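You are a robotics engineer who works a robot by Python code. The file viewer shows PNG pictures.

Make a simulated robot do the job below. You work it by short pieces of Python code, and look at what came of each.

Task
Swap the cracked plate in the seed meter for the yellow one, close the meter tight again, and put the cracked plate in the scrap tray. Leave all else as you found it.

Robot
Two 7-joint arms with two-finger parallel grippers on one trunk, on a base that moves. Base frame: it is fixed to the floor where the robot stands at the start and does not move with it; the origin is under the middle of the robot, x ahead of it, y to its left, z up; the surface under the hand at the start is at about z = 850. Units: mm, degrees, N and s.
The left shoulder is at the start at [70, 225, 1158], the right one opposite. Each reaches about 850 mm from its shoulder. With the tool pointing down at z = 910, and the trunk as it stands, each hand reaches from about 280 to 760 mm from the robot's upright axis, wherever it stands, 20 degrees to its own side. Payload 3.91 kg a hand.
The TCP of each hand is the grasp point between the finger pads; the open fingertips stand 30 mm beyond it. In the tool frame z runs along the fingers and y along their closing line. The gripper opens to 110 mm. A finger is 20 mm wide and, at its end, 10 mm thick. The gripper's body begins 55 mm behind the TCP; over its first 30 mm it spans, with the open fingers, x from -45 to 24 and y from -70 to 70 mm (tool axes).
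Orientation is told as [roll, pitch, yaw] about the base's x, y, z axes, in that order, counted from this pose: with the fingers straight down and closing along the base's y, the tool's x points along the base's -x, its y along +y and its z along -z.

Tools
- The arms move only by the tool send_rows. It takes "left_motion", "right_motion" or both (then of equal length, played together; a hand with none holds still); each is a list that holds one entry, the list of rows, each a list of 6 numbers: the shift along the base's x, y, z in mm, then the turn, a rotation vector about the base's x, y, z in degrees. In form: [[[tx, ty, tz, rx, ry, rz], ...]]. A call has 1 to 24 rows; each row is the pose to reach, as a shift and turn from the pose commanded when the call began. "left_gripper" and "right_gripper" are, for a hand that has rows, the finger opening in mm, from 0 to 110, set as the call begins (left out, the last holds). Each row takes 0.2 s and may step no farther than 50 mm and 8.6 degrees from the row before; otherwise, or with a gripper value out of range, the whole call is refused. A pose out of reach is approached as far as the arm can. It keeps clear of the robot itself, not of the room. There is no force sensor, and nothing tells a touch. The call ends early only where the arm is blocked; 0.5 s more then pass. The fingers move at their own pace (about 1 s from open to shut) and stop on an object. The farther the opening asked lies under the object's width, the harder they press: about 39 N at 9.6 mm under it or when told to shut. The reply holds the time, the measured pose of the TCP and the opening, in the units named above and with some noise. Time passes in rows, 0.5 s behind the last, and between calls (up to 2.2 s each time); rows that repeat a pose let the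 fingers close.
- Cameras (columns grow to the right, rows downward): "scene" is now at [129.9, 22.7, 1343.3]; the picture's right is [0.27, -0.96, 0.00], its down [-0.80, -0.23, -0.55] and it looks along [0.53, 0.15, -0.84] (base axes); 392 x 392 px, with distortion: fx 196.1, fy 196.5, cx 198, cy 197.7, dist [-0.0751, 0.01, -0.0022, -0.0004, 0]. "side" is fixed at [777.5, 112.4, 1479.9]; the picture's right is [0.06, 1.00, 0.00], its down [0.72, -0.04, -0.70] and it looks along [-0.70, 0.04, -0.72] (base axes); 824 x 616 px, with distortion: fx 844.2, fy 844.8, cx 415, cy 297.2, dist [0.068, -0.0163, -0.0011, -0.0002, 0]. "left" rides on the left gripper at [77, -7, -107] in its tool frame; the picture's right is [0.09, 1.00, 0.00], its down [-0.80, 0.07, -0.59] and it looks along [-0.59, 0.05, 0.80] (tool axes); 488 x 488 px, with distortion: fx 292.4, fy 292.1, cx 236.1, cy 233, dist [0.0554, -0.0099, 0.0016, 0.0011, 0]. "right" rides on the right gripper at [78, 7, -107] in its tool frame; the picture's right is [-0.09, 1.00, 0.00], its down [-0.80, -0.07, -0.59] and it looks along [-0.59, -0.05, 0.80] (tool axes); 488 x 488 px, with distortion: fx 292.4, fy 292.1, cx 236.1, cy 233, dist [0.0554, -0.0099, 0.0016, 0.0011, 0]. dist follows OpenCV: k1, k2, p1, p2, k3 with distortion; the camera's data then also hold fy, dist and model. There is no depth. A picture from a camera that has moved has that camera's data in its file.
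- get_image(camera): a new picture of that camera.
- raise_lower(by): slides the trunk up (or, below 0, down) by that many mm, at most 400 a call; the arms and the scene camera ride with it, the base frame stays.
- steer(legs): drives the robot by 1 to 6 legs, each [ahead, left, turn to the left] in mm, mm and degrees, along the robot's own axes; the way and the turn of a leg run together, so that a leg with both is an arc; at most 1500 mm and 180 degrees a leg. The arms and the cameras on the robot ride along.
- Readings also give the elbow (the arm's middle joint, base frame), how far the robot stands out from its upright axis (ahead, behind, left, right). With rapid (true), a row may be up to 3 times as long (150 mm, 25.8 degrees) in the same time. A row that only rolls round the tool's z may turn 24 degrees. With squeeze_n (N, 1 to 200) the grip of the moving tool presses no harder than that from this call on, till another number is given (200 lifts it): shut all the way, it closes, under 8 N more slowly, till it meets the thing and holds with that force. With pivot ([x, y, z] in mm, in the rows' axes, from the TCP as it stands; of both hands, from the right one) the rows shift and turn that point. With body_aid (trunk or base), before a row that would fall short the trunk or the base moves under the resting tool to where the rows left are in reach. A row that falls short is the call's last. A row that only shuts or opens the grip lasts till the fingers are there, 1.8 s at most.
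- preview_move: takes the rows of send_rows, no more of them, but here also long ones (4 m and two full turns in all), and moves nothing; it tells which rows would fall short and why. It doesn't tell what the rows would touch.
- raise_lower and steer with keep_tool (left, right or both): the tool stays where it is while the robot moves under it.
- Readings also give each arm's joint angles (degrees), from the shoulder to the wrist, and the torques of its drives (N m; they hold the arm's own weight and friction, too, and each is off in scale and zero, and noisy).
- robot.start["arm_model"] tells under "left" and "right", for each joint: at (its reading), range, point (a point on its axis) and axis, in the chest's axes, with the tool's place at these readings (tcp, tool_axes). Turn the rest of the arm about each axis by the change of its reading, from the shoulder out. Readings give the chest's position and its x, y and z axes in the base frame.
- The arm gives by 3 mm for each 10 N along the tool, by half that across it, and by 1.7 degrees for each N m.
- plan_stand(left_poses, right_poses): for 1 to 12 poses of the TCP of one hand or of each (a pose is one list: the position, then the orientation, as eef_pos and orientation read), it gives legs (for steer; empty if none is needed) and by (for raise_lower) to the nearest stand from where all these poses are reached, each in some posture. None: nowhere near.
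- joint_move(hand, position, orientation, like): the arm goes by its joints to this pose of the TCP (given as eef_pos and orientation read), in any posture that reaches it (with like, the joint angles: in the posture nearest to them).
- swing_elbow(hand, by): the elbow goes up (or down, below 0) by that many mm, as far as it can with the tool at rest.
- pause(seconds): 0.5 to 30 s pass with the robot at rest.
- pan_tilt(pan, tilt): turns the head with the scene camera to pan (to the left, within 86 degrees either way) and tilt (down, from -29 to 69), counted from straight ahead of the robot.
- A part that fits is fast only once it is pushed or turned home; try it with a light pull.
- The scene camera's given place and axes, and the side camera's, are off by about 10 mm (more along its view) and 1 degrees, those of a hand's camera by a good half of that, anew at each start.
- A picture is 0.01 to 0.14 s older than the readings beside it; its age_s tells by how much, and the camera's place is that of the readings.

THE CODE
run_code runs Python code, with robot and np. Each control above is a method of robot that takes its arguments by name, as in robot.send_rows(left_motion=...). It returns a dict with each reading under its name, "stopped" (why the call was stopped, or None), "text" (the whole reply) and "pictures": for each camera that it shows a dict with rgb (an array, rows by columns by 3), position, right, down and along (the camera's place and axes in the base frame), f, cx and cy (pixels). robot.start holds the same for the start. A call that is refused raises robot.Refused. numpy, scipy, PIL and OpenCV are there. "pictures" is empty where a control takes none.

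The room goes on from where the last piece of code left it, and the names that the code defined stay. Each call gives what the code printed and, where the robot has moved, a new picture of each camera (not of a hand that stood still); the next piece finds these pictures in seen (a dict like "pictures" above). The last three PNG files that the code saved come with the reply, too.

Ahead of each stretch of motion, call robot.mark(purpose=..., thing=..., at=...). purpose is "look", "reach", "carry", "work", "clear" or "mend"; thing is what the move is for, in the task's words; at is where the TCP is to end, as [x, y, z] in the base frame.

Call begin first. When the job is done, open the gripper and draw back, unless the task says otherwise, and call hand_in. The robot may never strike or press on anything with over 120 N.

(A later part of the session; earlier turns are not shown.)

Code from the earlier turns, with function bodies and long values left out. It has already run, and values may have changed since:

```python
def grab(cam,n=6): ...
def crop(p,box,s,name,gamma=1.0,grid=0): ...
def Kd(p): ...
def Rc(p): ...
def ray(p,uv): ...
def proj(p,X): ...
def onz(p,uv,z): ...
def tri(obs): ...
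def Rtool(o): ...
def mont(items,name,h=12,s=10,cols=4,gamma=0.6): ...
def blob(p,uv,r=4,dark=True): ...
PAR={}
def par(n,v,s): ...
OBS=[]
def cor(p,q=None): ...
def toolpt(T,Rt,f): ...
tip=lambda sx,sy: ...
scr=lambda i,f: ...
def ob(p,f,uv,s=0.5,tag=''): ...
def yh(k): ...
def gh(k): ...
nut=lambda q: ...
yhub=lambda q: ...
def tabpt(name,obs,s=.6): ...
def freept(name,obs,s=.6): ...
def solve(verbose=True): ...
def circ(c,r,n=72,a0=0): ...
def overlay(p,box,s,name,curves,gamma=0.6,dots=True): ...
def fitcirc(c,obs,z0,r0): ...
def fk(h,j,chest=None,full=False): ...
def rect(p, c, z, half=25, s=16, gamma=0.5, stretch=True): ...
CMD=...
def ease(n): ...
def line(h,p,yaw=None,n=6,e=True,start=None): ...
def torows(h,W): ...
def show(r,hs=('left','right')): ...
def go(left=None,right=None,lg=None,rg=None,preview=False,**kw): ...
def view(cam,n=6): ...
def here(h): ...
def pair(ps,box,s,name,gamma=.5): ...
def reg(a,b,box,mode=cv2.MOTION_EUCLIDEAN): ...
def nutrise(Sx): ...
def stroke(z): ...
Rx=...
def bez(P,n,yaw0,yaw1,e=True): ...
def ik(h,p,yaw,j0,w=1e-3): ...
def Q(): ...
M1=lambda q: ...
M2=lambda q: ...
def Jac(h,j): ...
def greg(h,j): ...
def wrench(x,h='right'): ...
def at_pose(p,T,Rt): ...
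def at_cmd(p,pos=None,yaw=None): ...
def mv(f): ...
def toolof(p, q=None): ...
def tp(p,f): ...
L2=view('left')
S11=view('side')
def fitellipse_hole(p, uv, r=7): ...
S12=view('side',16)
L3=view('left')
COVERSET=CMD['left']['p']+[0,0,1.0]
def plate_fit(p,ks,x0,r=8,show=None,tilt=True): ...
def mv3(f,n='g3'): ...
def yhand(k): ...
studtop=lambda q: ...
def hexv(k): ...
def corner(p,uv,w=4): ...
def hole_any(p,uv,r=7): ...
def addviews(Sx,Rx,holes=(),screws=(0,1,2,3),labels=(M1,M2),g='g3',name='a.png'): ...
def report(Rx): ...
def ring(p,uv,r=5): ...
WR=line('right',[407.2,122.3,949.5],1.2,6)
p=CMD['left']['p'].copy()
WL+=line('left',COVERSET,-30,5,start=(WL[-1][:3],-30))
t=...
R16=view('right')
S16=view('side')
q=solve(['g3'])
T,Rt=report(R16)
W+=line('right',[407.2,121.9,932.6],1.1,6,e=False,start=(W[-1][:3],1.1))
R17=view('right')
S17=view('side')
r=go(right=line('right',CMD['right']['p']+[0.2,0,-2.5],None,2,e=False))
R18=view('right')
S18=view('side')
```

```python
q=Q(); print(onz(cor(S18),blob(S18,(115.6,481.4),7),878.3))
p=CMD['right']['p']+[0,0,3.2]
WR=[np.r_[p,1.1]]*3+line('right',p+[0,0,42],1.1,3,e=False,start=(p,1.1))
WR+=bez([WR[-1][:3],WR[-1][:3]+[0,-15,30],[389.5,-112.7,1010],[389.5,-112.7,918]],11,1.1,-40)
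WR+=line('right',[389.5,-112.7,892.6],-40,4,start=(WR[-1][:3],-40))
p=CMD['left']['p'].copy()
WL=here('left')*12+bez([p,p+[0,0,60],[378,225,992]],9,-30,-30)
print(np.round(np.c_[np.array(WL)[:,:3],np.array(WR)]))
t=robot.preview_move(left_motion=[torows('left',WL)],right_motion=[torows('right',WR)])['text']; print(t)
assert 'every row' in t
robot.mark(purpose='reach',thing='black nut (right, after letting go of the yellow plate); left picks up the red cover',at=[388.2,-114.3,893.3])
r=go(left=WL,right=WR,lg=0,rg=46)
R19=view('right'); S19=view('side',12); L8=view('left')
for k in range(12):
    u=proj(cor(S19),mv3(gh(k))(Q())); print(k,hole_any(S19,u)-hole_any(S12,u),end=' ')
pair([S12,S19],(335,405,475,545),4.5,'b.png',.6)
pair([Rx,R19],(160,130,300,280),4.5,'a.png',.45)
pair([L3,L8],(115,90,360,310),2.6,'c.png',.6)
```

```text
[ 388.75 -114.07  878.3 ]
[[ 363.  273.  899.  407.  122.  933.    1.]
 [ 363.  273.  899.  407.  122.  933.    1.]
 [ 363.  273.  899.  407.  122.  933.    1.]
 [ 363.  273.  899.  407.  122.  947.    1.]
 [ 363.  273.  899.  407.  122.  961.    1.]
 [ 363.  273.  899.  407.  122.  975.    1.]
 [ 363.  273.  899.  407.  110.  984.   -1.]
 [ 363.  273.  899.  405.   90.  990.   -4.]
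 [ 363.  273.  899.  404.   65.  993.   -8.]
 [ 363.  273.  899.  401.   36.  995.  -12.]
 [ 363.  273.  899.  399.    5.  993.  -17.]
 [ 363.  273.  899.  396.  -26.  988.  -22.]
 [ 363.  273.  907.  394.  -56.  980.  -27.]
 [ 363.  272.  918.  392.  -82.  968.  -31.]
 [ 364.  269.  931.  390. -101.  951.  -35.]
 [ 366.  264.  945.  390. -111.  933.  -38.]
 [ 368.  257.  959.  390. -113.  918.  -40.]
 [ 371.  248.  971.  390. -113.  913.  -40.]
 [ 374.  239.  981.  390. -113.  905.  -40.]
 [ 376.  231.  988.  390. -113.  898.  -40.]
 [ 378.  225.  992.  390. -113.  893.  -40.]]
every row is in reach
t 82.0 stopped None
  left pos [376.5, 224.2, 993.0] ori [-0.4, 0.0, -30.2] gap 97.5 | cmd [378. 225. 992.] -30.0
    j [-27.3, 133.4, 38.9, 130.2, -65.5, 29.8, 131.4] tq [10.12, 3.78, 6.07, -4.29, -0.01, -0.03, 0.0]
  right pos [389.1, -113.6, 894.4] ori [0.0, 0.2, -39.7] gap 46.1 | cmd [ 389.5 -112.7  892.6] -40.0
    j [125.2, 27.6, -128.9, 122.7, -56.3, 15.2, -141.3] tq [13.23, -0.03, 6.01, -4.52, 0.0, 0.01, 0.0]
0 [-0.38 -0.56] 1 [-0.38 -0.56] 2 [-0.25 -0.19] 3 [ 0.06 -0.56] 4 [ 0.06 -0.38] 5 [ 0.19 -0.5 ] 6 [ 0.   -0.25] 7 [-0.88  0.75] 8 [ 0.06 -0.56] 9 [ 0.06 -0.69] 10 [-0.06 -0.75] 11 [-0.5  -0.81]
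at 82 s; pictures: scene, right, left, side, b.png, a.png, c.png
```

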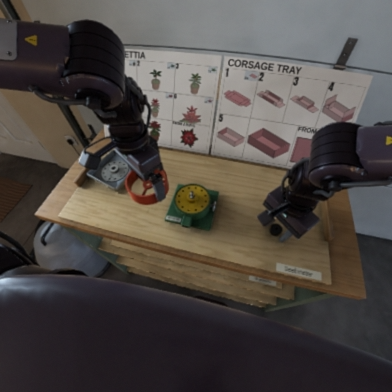

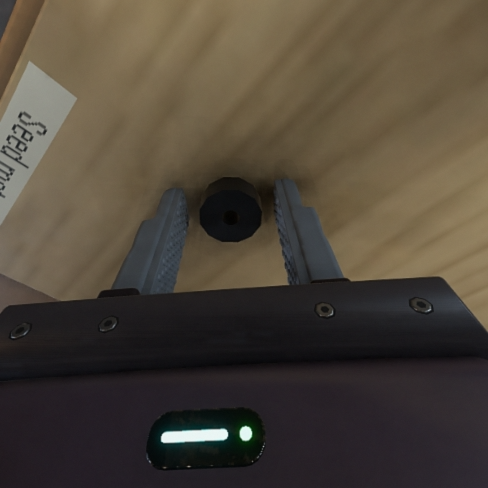

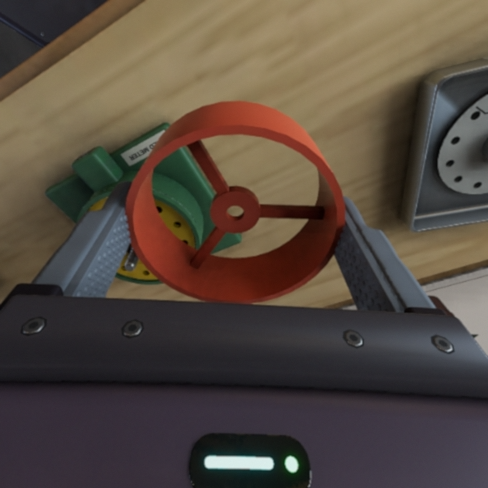

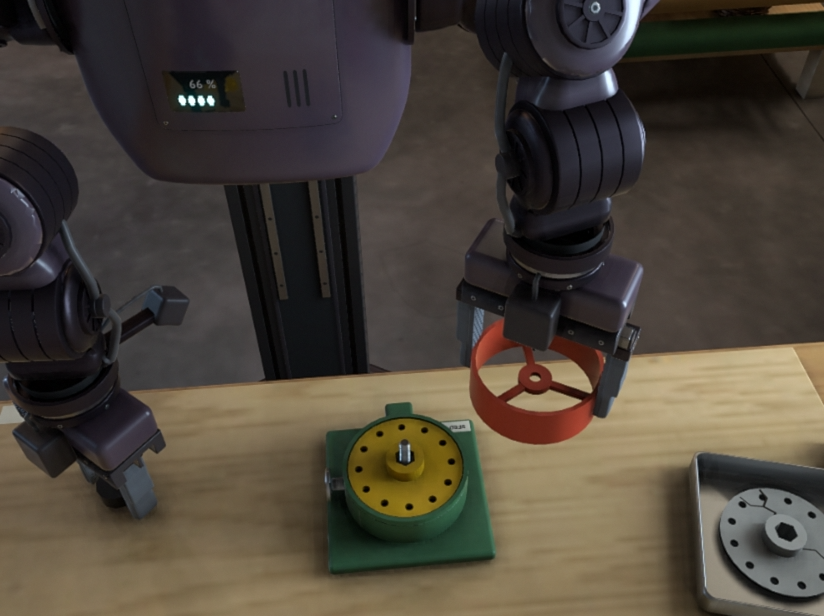

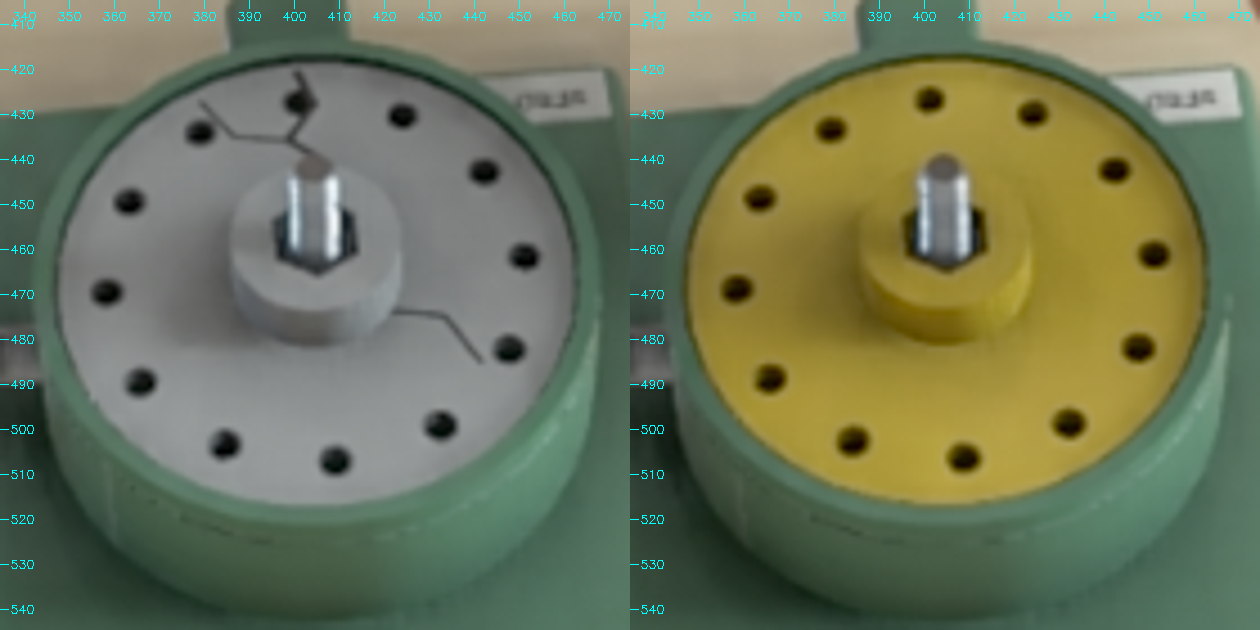

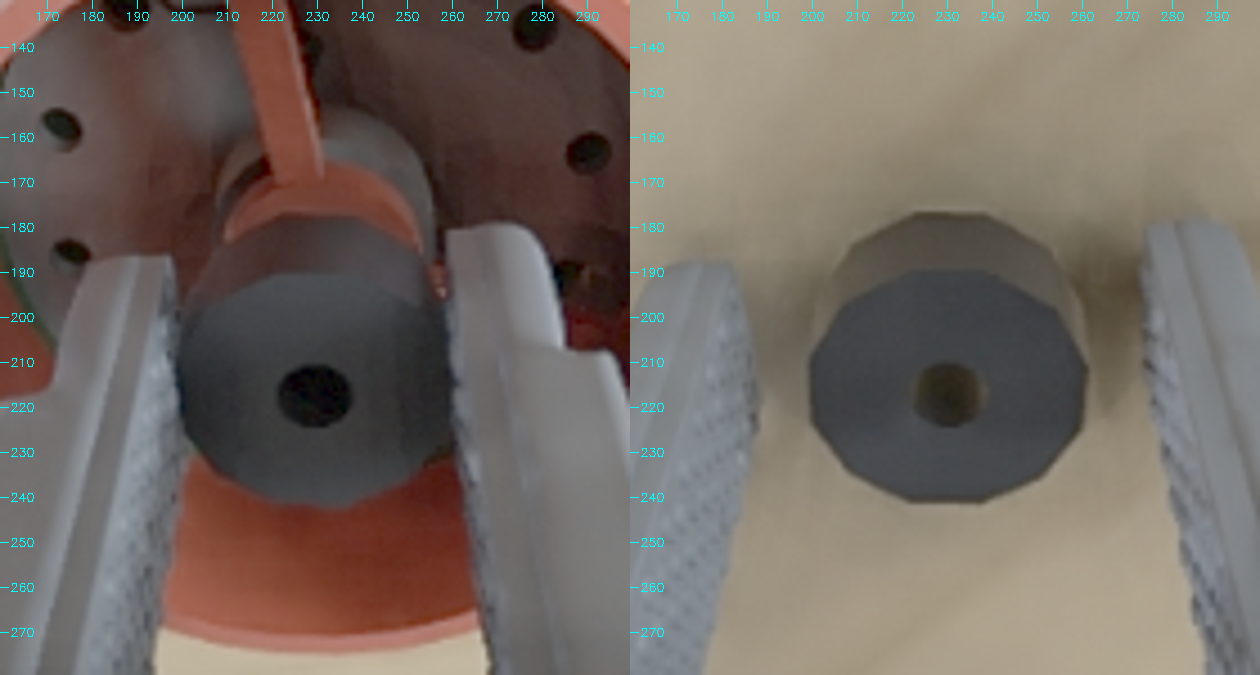

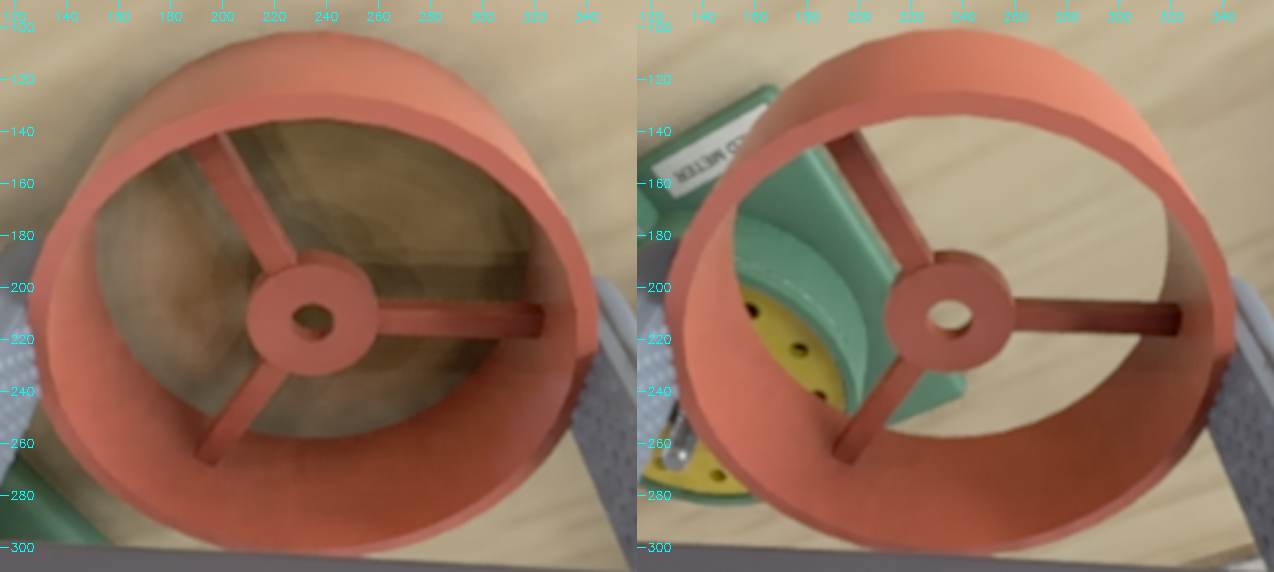

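```python
robot.mark(purpose='carry',thing='red cover (back onto the seed meter)',at=[406.4,121,945.5])
p=CMD['left']['p'].copy()
WL=bez([p,[407.7,122.2,997],[407.7,122.2,992],[407.7,122.2,974]],8,-30,-30)+[np.r_[407.7,122.2,968,-30]]
print(np.round(np.array(WL)[:,:3]))
t=robot.preview_move(left_motion=[torows('left',WL)])['text']; print(t)
assert 'every row' in t
r=go(left=WL,right=here('right'),rg=0)
L9=view('left',10); S20=view('side',10); R20=view('right')
pair([L9],(195,170,275,250),11,'a.png',.6)
pair([S20],(365,405,445,485),11,'b.png',.6)
print(blob(R20,(229.7,217),11))
```

```text
[[381. 216. 992.]
 [385. 202. 993.]
 [389. 186. 994.]
 [394. 168. 994.]
 [400. 150. 993.]
 [404. 134. 991.]
 [407. 123. 984.]
 [408. 122. 974.]
 [408. 122. 968.]]
every row is in reach
t 84.8 stopped None
  left pos [405.9, 120.6, 970.9] ori [-0.3, 0.0, -30.2] gap 97.5 | cmd [407.7 122.2 968. ] -30.0
    j [-52.8, 146.2, 63.3, 119.8, -70.6, 23.9, 142.8] tq [13.16, 0.19, 7.54, -3.7, -0.05, 0.02, 0.03]
  right pos [389.0, -113.6, 894.2] ori [-0.1, 0.3, -39.7] gap 30.5 | cmd [ 389.5 -112.7  892.6] -40.0
    j [124.9, 27.4, -128.9, 122.7, -56.3, 15.0, -141.2] tq [12.67, -0.88, 5.96, -4.61, -0.07, 0.07, 0.03]
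[229.42 218.08]
at 85 s; pictures: scene, right, left, side, a.png, b.png
```

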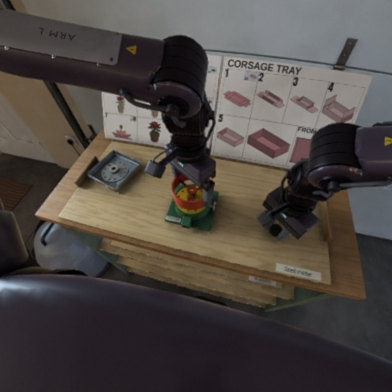

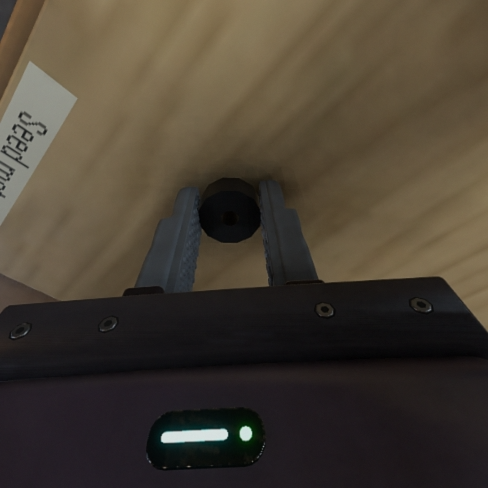

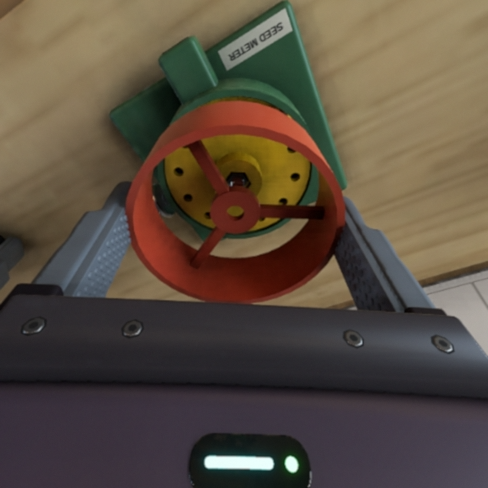

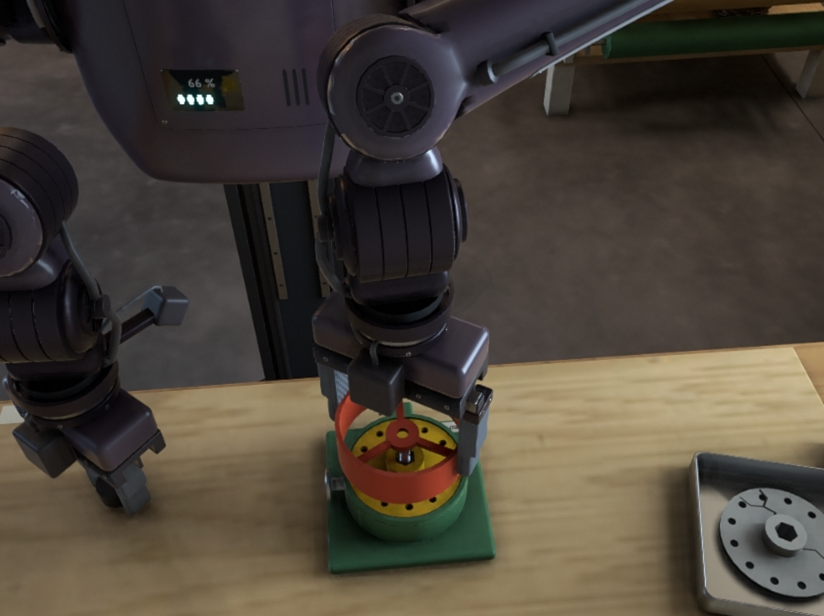

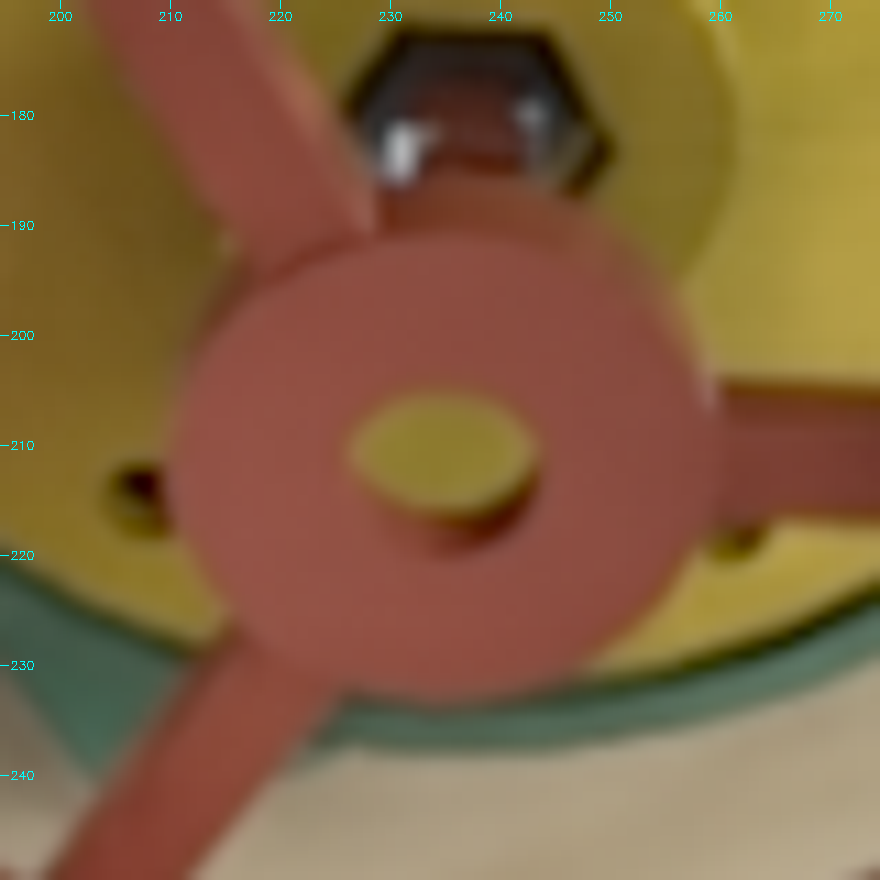

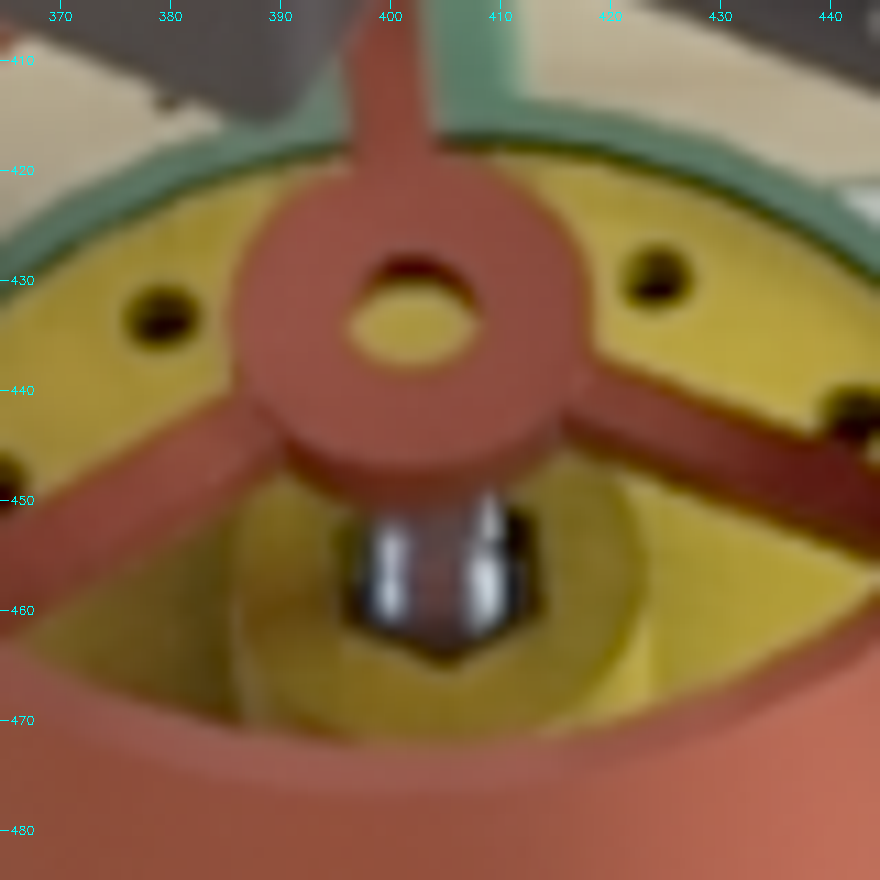

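```python
PAR[L9['vid']][2]=np.array([.8]*3+[.15]*3); q=Q(); it=[]
par('yp',[0,0,0],[.4,.4,1])   # yellow plate seated: offset from the shaft, and turn
def ys(k):
    def g(q):
        a=np.radians(q['g3'][2]+q['yp'][2]+30*k); return np.r_[q['g3'][:2]+q['yp'][:2]+36.92*np.array([np.cos(a),np.sin(a)]),q['gry'][2]]
    return g
for k in range(12):
    d=hole_any(S19,proj(cor(S19),ys(k)(q))); ob(S19,ys(k),d,.4,'ys')
ob(S19,studtop,(404.1,441.7),.3)
for k in (3,7,8,9):
    d=fitellipse_hole(L9,proj(cor(L9),ys(k)(q)),8); it.append((L9,d)); ob(L9,ys(k),d,.5,'L9h')
for m in (M1,M2):
    d=corner(L9,proj(cor(L9),mv3(m)(q))); it.append((L9,d)); ob(L9,mv3(m),d,.6,'L9l')
for i in (2,3):
    f=tp(L9,scr(i,-1)); d=ring(S20,proj(cor(S20),f(q))); it.append((S20,d)); ob(S20,f,d,.5,'L9s')
mont(it,'a.png',h=10,s=11)
freept('chub',[(S20,(401.95,432.7)),(L9,(234.9,212.2))],.3)
q=solve(['g3','yp','chub']); report(L9); print('hub - axis',q['chub'][:2]-q['g3'][:2],q['chub'][2])
```

```text
Traceback (most recent call last):
  File "code57", line 9, in <module>
    d=hole_any(S19,proj(cor(S19),ys(k)(q))); ob(S19,ys(k),d,.4,'ys')
                                 ~~~~~^^^
  File "code57", line 6, in g
    a=np.radians(q['g3'][2]+q['yp'][2]+30*k); return np.r_[q['g3'][:2]+q['yp'][:2]+36.92*np.array([np.cos(a),np.sin(a)]),q['gry'][2]]
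                            ~^^^^^^
KeyError: 'yp'
at 85 s; pictures: none, as the robot has not moved
```

```python
q=Q(); it=[]
for k in range(12):
    d=hole_any(S19,proj(cor(S19),ys(k)(q))); ob(S19,ys(k),d,.4,'ys')
ob(S19,studtop,(404.1,441.7),.3)
for k in (3,7,8,9):
    d=fitellipse_hole(L9,proj(cor(L9),ys(k)(q)),8); it.append((L9,d)); ob(L9,ys(k),d,.5,'L9h')
for m in (M1,M2):
    d=corner(L9,proj(cor(L9),mv3(m)(q))); it.append((L9,d)); ob(L9,mv3(m),d,.6,'L9l')
for i in (2,3):
    f=tp(L9,scr(i,-1)); d=ring(S20,proj(cor(S20),f(q))); it.append((S20,d)); ob(S20,f,d,.5,'L9s')
mont(it,'a.png',h=10,s=11)
freept('chub',[(S20,(401.95,432.7)),(L9,(234.9,212.2))],.3)
q=solve(['g3','yp','chub']); report(L9); print('hub - axis',q['chub'][:2]-q['g3'][:2],q['chub'][2])
```

```text
cost 71.56892083090868 689
g3 [406.19 121.05   1.73] +- [0.36 0.3  0.22]
yp [ 0.14  0.02 -0.12] +- [0.24 0.15 0.26]
chub [406.   119.62 947.43] +- [0.37 0.31 0.6 ]
[('left', 'L9h', [1.3, -0.9]), ('left', 'L9h', [-4.0, -3.0])]
true [405.74 119.91 970.44] [ -0.14   0.07 -30.01] cmd {'p': array([407.7, 122.2, 968. ]), 'yaw': np.float64(-30.0)}
hub - axis [-0.19 -1.43] 947.4270852665359
at 85 s; pictures: a.png
```

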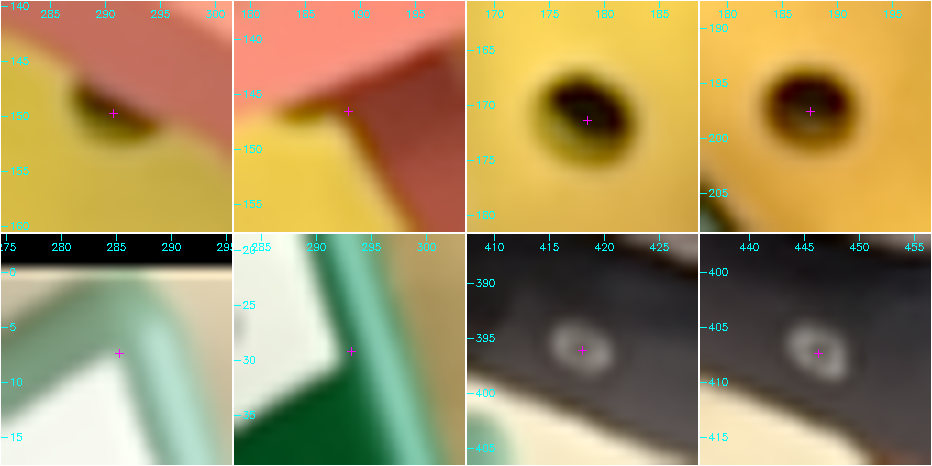

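```python
OBS[:]=[o for o in OBS if not(o[4]=='L9h' and o[2][1]<160) and not(o[4]=='L9l' and o[2][1]>20)]
ob(L9,mv3(M2),(292.3,30.4),.5)
q=solve(['g3','yp','chub']); report(L9); print('hub - axis',q['chub'][:2]-q['g3'][:2],q['chub'][2])
c=q['g3'][:2]
overlay(L9,(150,90,330,250),5,'a.png',[np.array([ys(k)(q) for k in range(12)]),circ([*c,915.6],8.45,6,q['g3'][2]),circ([*c,905.3],50)],.6)
```

```text
cost 41.84717881357237 685
g3 [406.31 120.96   1.64] +- [0.35 0.3  0.22]
yp [-0.15  0.11  0.06] +- [0.24 0.15 0.27]
chub [406.17 119.59 947.62] +- [0.37 0.31 0.59]
[]
true [405.96 119.85 970.68] [ -0.11   0.09 -30.05] cmd {'p': array([407.7, 122.2, 968. ]), 'yaw': np.float64(-30.0)}
hub - axis [-0.14 -1.37] 947.616847082704
at 85 s; pictures: a.png
```

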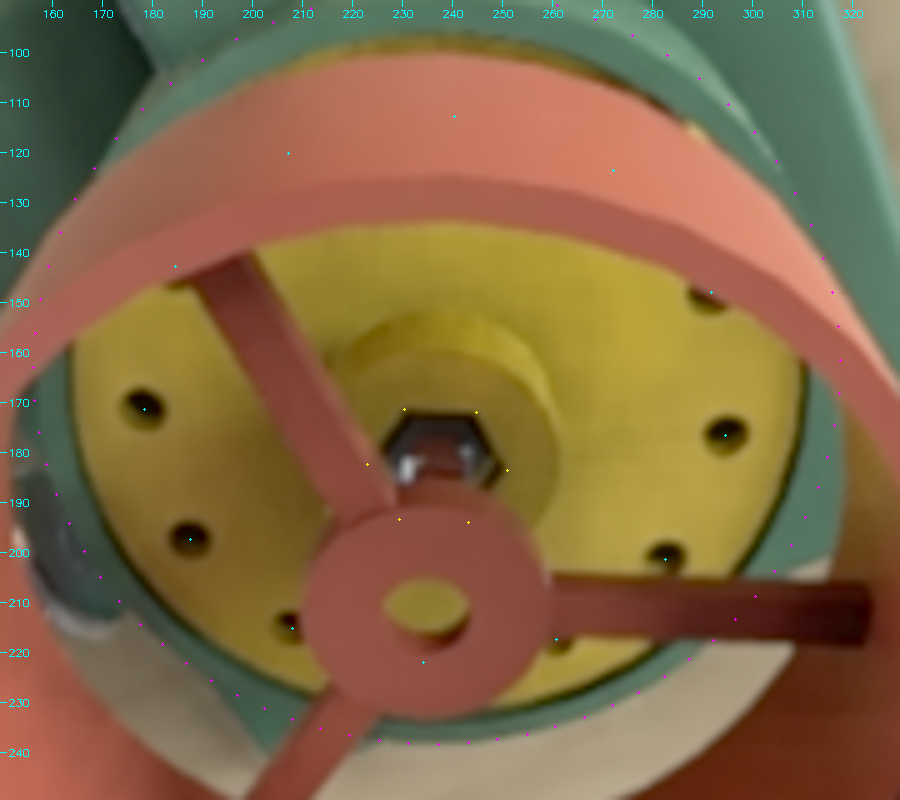

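```python
W=line('left',[407.8,123.6,964],-30,2,e=False)
W+=line('left',[407.8,123.6,954.5],-30,4,e=False,start=(W[-1][:3],-30))
r=go(left=W)
L10=view('left'); S21=view('side')
pair([L10],(195,170,275,250),9,'a.png',.6)
pair([S21],(365,405,445,485),9,'b.png',.6)
print(reg(S19,S21,(320,545,505,580)))
```

```text
t 86.3 stopped None
  left pos [406.6, 121.6, 956.1] ori [-0.3, 0.0, -30.2] gap 97.5 | cmd [407.8 123.6 954.5] -30.0
    j [-54.3, 146.2, 61.9, 119.9, -69.3, 21.8, 142.8] tq [12.55, 0.78, 7.23, -3.52, 0.09, 0.04, -0.04]
[-0.04  0.03  0.01  1.  ]
at 86 s; pictures: scene, left, side, a.png, b.png
```

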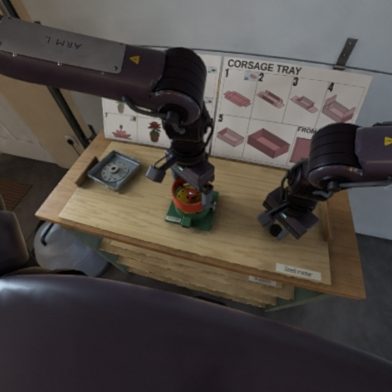

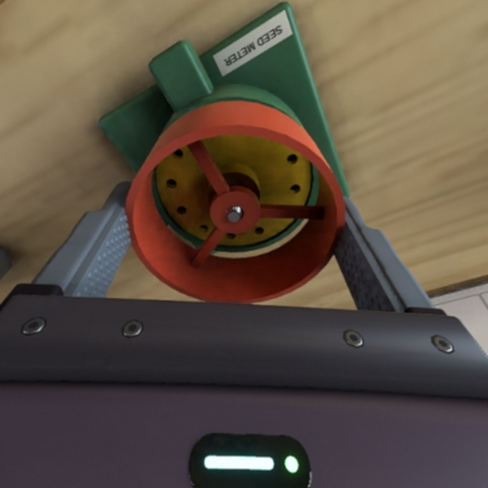

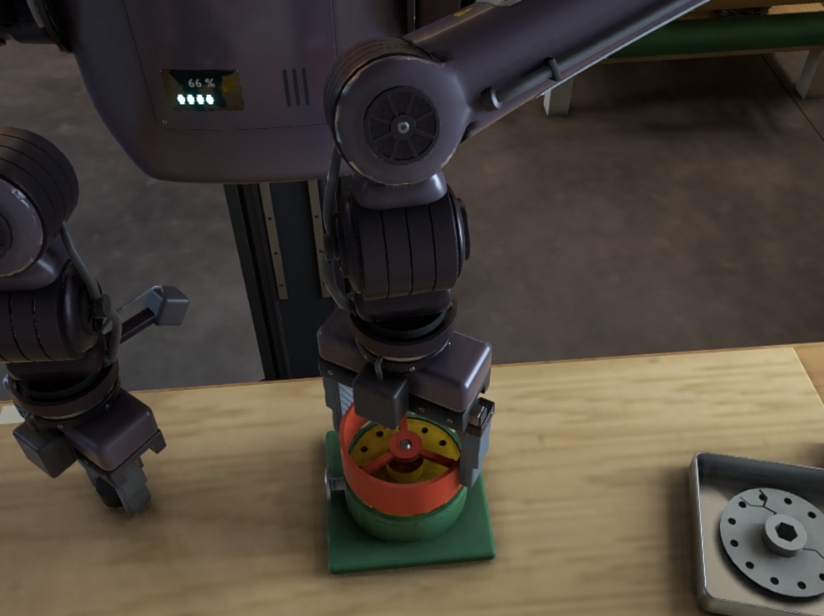

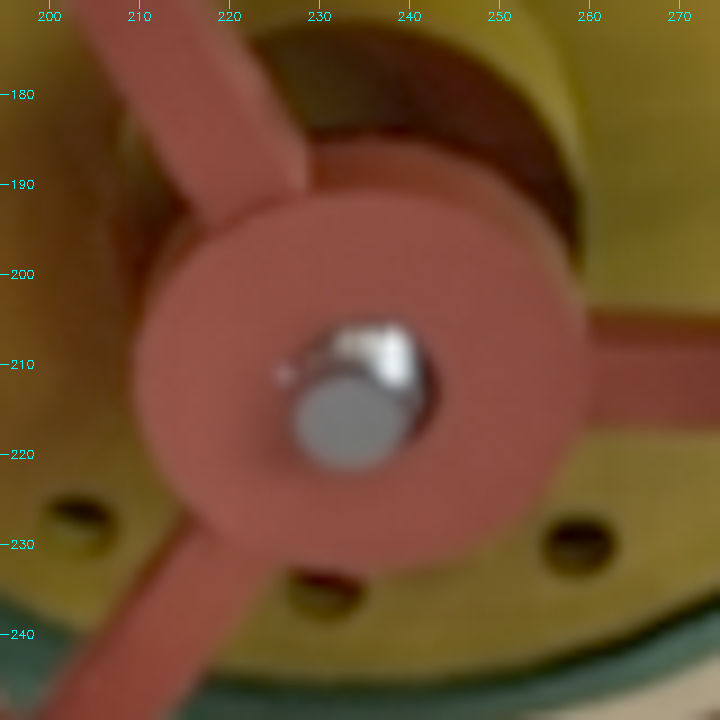

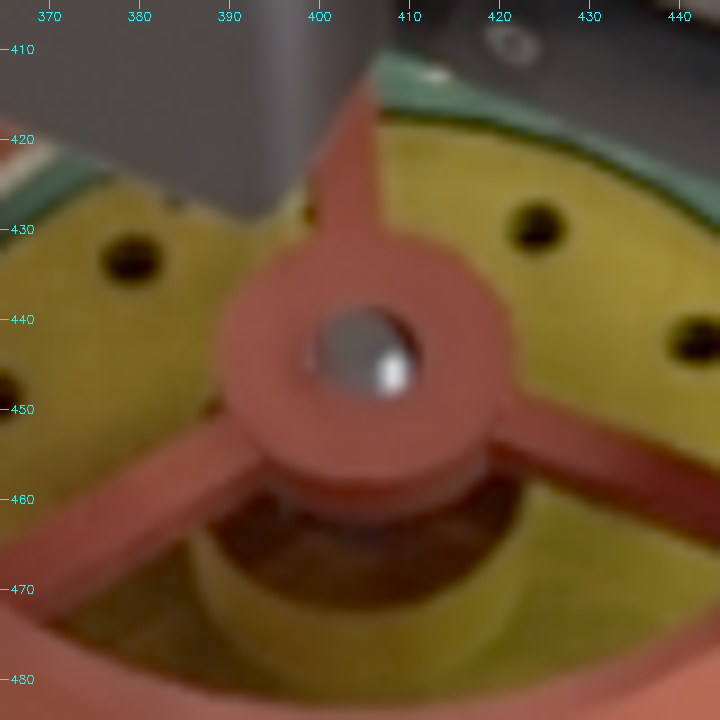

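```python
r=go(left=line('left',[407.7,123.0,943.2],-30,4,e=False))
L11=view('left'); S22=view('side')
pair([S11,S22],(320,400,500,560),3.5,'b.png',.6)
pair([L2,L11],(115,60,360,310),2.6,'c.png',.6)
```

```text
t 87.3 stopped None
  left pos [406.2, 121.0, 946.1] ori [-0.3, 0.0, -30.2] gap 97.5 | cmd [407.7 123.  943.2] -30.0
    j [-55.3, 146.5, 61.1, 119.9, -68.3, 20.4, 143.0] tq [11.05, 1.39, 6.05, -3.47, 0.2, 0.05, -0.01]
at 87 s; pictures: scene, left, side, b.png, c.png
```

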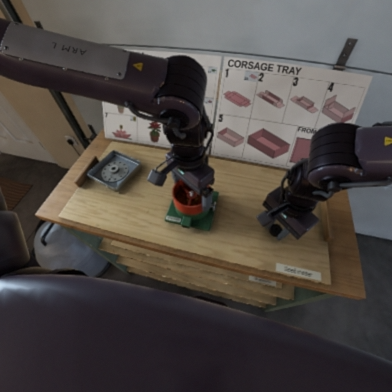

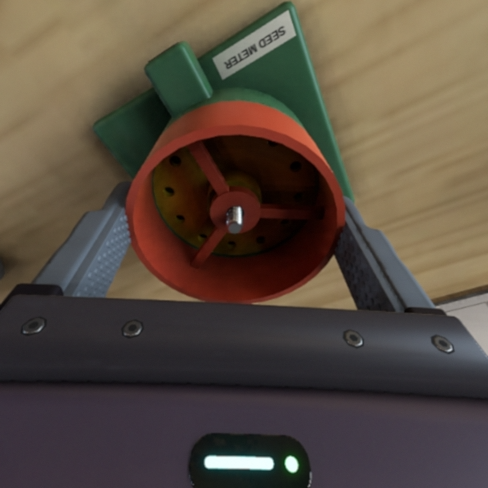

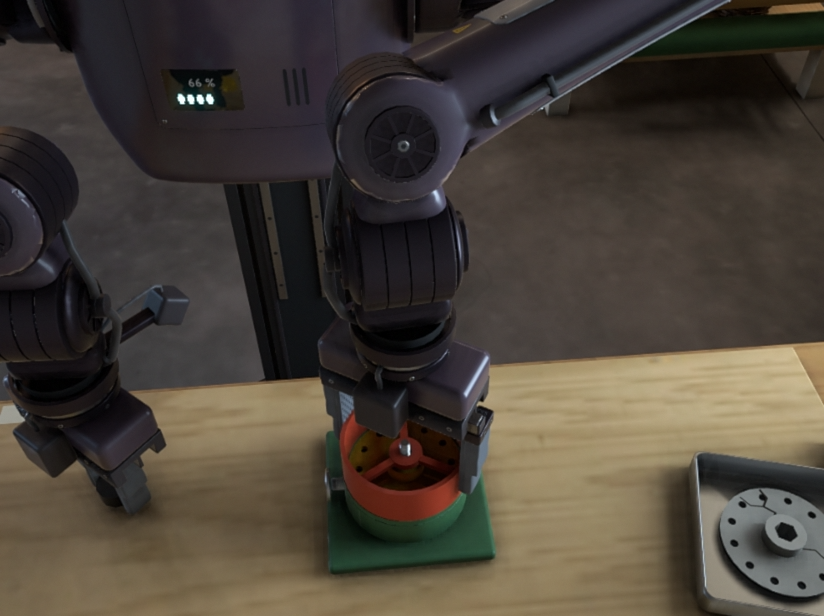

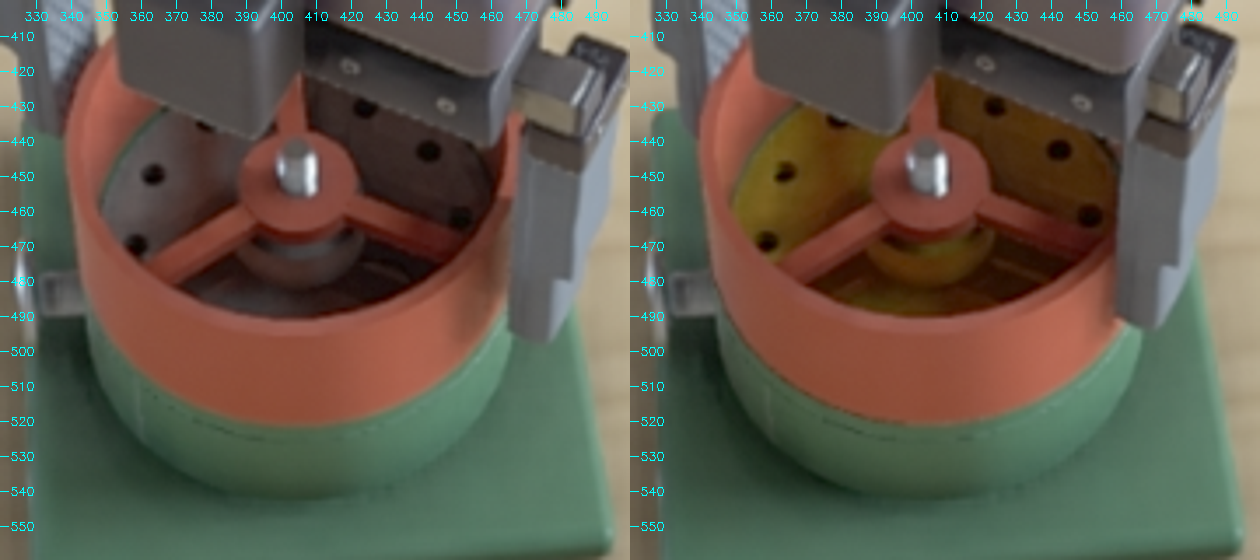

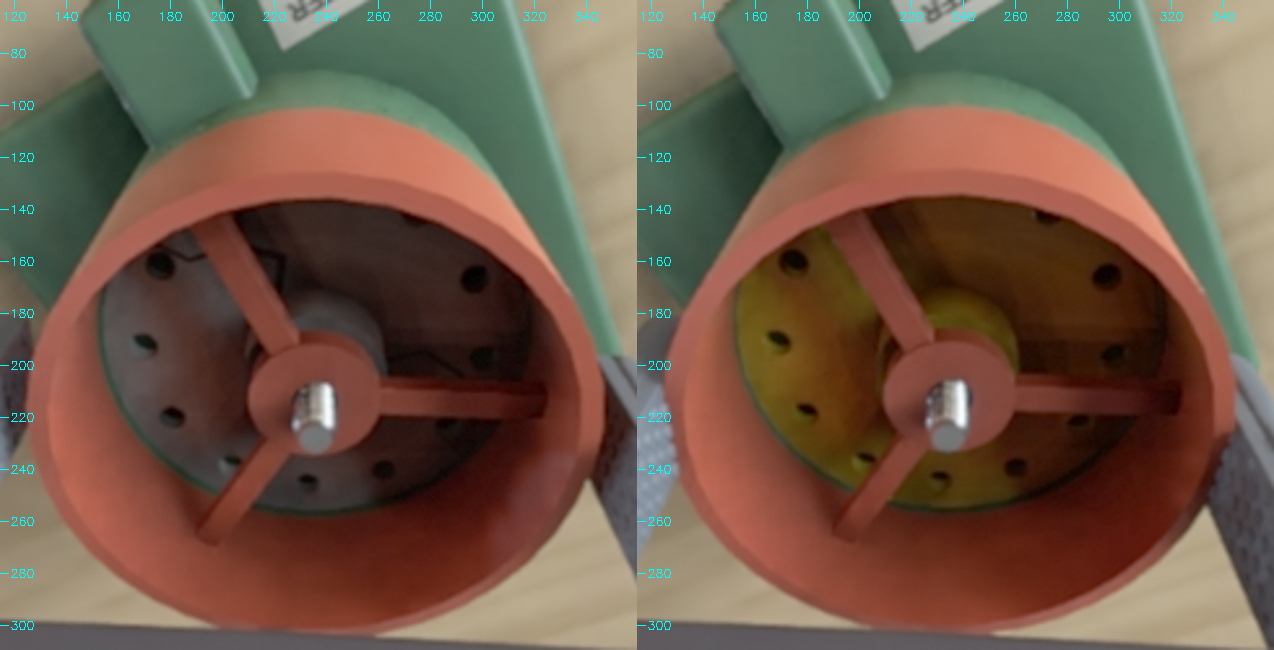

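```python
p=CMD['left']['p']+[0,0,1.8]
WL=[np.r_[p,-30]]*3+line('left',p+[0,0,40],-30,3,e=False,start=(p,-30))
WL+=bez([WL[-1][:3],WL[-1][:3]+[0,10,35],[405,335,1035]],9,-30,-30)
p=CMD['right']['p'].copy()
WR=here('right')*7+bez([p,p+[0,0,130],[400,20,1020],[407.2,122.2,1025],[407.2,122.2,981]],14,-40,-5)+[np.r_[407.2,122.2,974,-5]]
WL+=[WL[-1]]*(len(WR)-len(WL))
print(np.round(np.c_[np.array(WL)[:,:3],np.array(WR)]))
t=robot.preview_move(left_motion=[torows('left',WL)],right_motion=[torows('right',WR)])['text']; print(t)
assert 'every row' in t
robot.mark(purpose='carry',thing='black nut (back onto the stud); left lets go of the cover and draws back',at=[406.3,121,963.5])
r=go(left=WL,right=WR,lg=110)
R21=view('right',10); S23=view('side',10)
pair([R21],(130,20,345,285),4,'a.png',.5)
pair([S23],(335,370,475,500),6.5,'b.png',.5)
print(blob(R21,(229.7,217),11),reg(S19,S23,(320,545,505,580)))
```

```text
[[ 408.  123.  945.  390. -113.  893.  -40.]
 [ 408.  123.  945.  390. -113.  893.  -40.]
 [ 408.  123.  945.  390. -113.  893.  -40.]
 [ 408.  123.  958.  390. -113.  893.  -40.]
 [ 408.  123.  972.  390. -113.  893.  -40.]
 [ 408.  123.  985.  390. -113.  893.  -40.]
 [ 408.  133.  997.  390. -113.  893.  -40.]
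 [ 407.  153. 1007.  390. -112.  906.  -39.]
 [ 407.  179. 1014.  390. -110.  923.  -37.]
 [ 407.  209. 1021.  390. -103.  943.  -34.]
 [ 406.  240. 1025.  391.  -91.  963.  -32.]
 [ 406.  270. 1029.  393.  -72.  981.  -29.]
 [ 406.  297. 1032.  395.  -48.  996.  -26.]
 [ 405.  319. 1034.  397.  -21. 1005.  -22.]
 [ 405.  335. 1035.  399.    7. 1011.  -19.]
 [ 405.  335. 1035.  401.   35. 1014.  -16.]
 [ 405.  335. 1035.  403.   62. 1013.  -13.]
 [ 405.  335. 1035.  405.   85. 1010.  -11.]
 [ 405.  335. 1035.  406.  105. 1004.   -8.]
 [ 405.  335. 1035.  407.  118.  993.   -6.]
 [ 405.  335. 1035.  407.  122.  981.   -5.]
 [ 405.  335. 1035.  407.  122.  974.   -5.]]
every row is in reach
t 92.7 stopped None
  left pos [403.6, 333.8, 1035.9] ori [-0.4, 0.0, -30.2] gap 110.1 | cmd [ 405.  335. 1035.] -30.0
    j [-12.3, 130.6, 20.1, 118.3, -71.7, 35.9, 106.0] tq [8.42, 7.94, 6.8, -5.08, 0.03, 0.06, 0.0]
  right pos [407.2, 121.6, 975.8] ori [0.1, 0.2, -4.8] gap 30.5 | cmd [407.2 122.2 974. ] -5.0
    j [129.7, -10.9, -115.5, 89.4, -55.6, 39.1, -161.6] tq [12.92, 6.49, 4.79, -7.55, 0.05, 0.08, -0.05]
[229.61 217.8 ] [ 0.1   0.04 -0.01  0.99]
at 93 s; pictures: scene, right, left, side, a.png, b.png
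```

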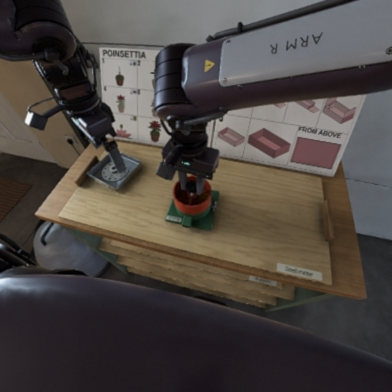

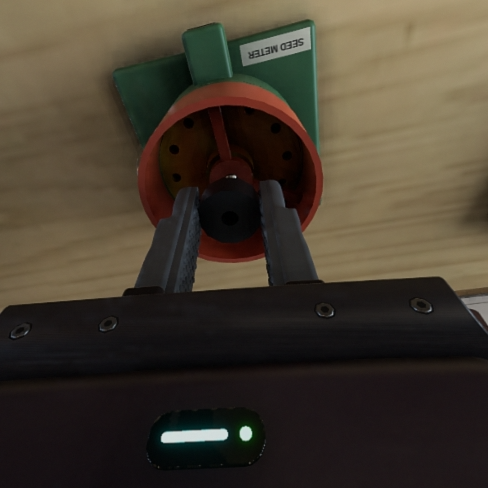

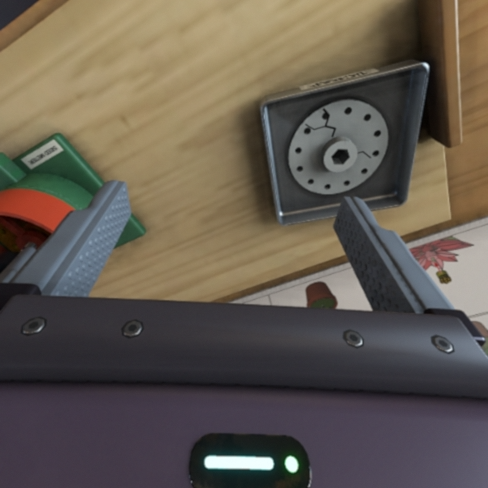

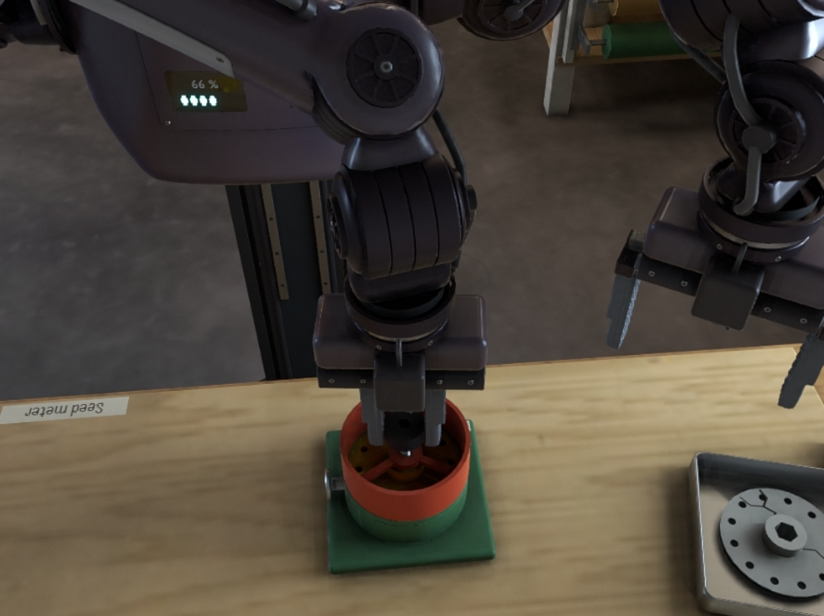

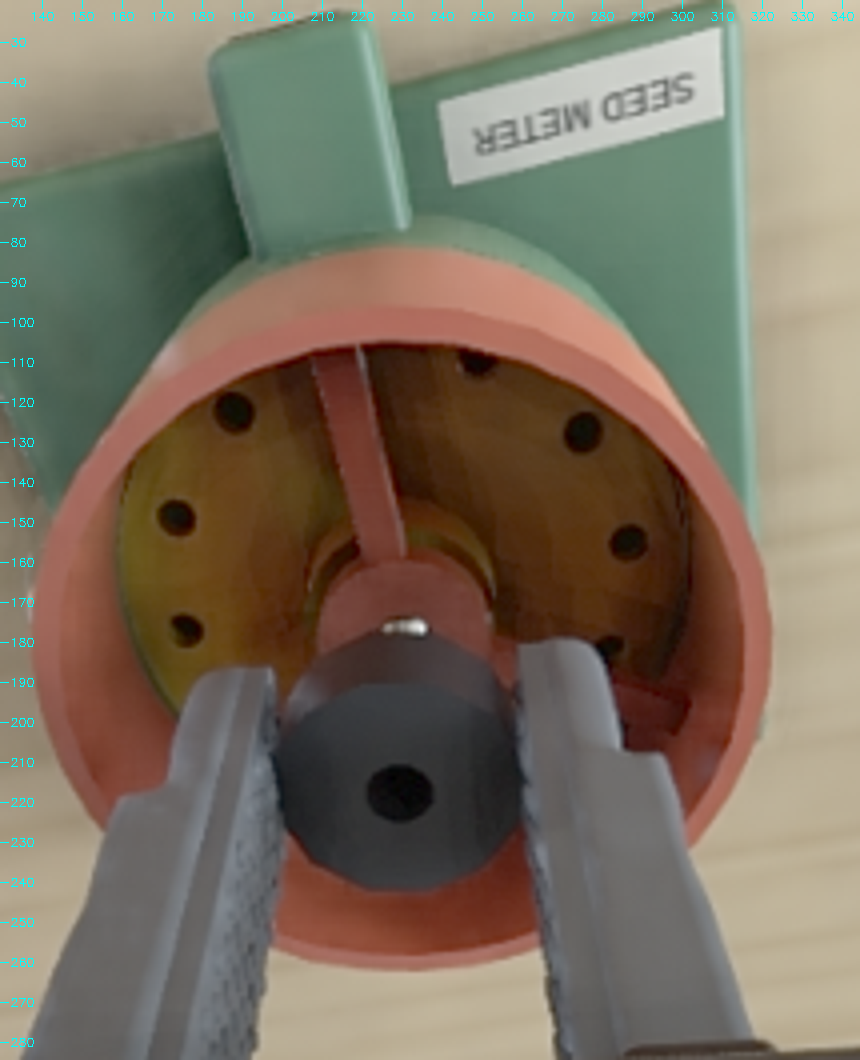

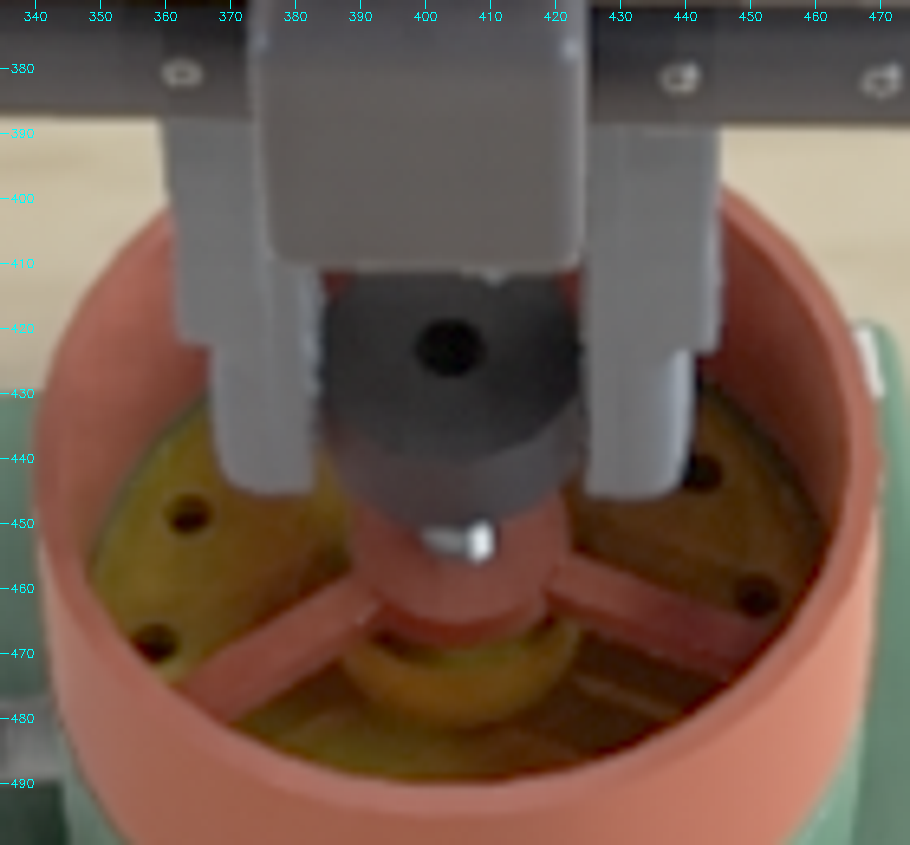

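```python
q=Q(); it=[]
for k in (3,4,7,8,9):
    u=proj(cor(R21),ys(k)(q)); d=fitellipse_hole(R21,u,8); it.append((R21,d,u))
    if np.linalg.norm(d-u)<4: ob(R21,ys(k),d,.5,'R21h')
mont(it,'c.png',h=10,s=11)
addviews(S23,R21,screws=(0,1))
freept('nh',[(S23,blob(S23,(403.8,423),7)),(R21,blob(R21,(229.7,217),11))],.3)
q=solve(['g3','nh']); report(R21); print('nut - axis',q['nh'][:2]-q['g3'][:2],q['nh'][2])
```

```text
cost 50.003898443689906 726
g3 [406.39 121.     1.6 ] +- [0.35 0.29 0.22]
nh [408.23 121.08 962.44] +- [0.36 0.3  0.57]
[('right', 'R21h', [-1.0, 1.3])]
true [407.19 121.04 976.09] [ 0.1   0.17 -4.82] cmd {'p': array([407.2, 122.2, 974. ]), 'yaw': np.float64(-5.0)}
nut - axis [1.84 0.08] 962.4434719316763
at 93 s; pictures: c.png, a.png
```

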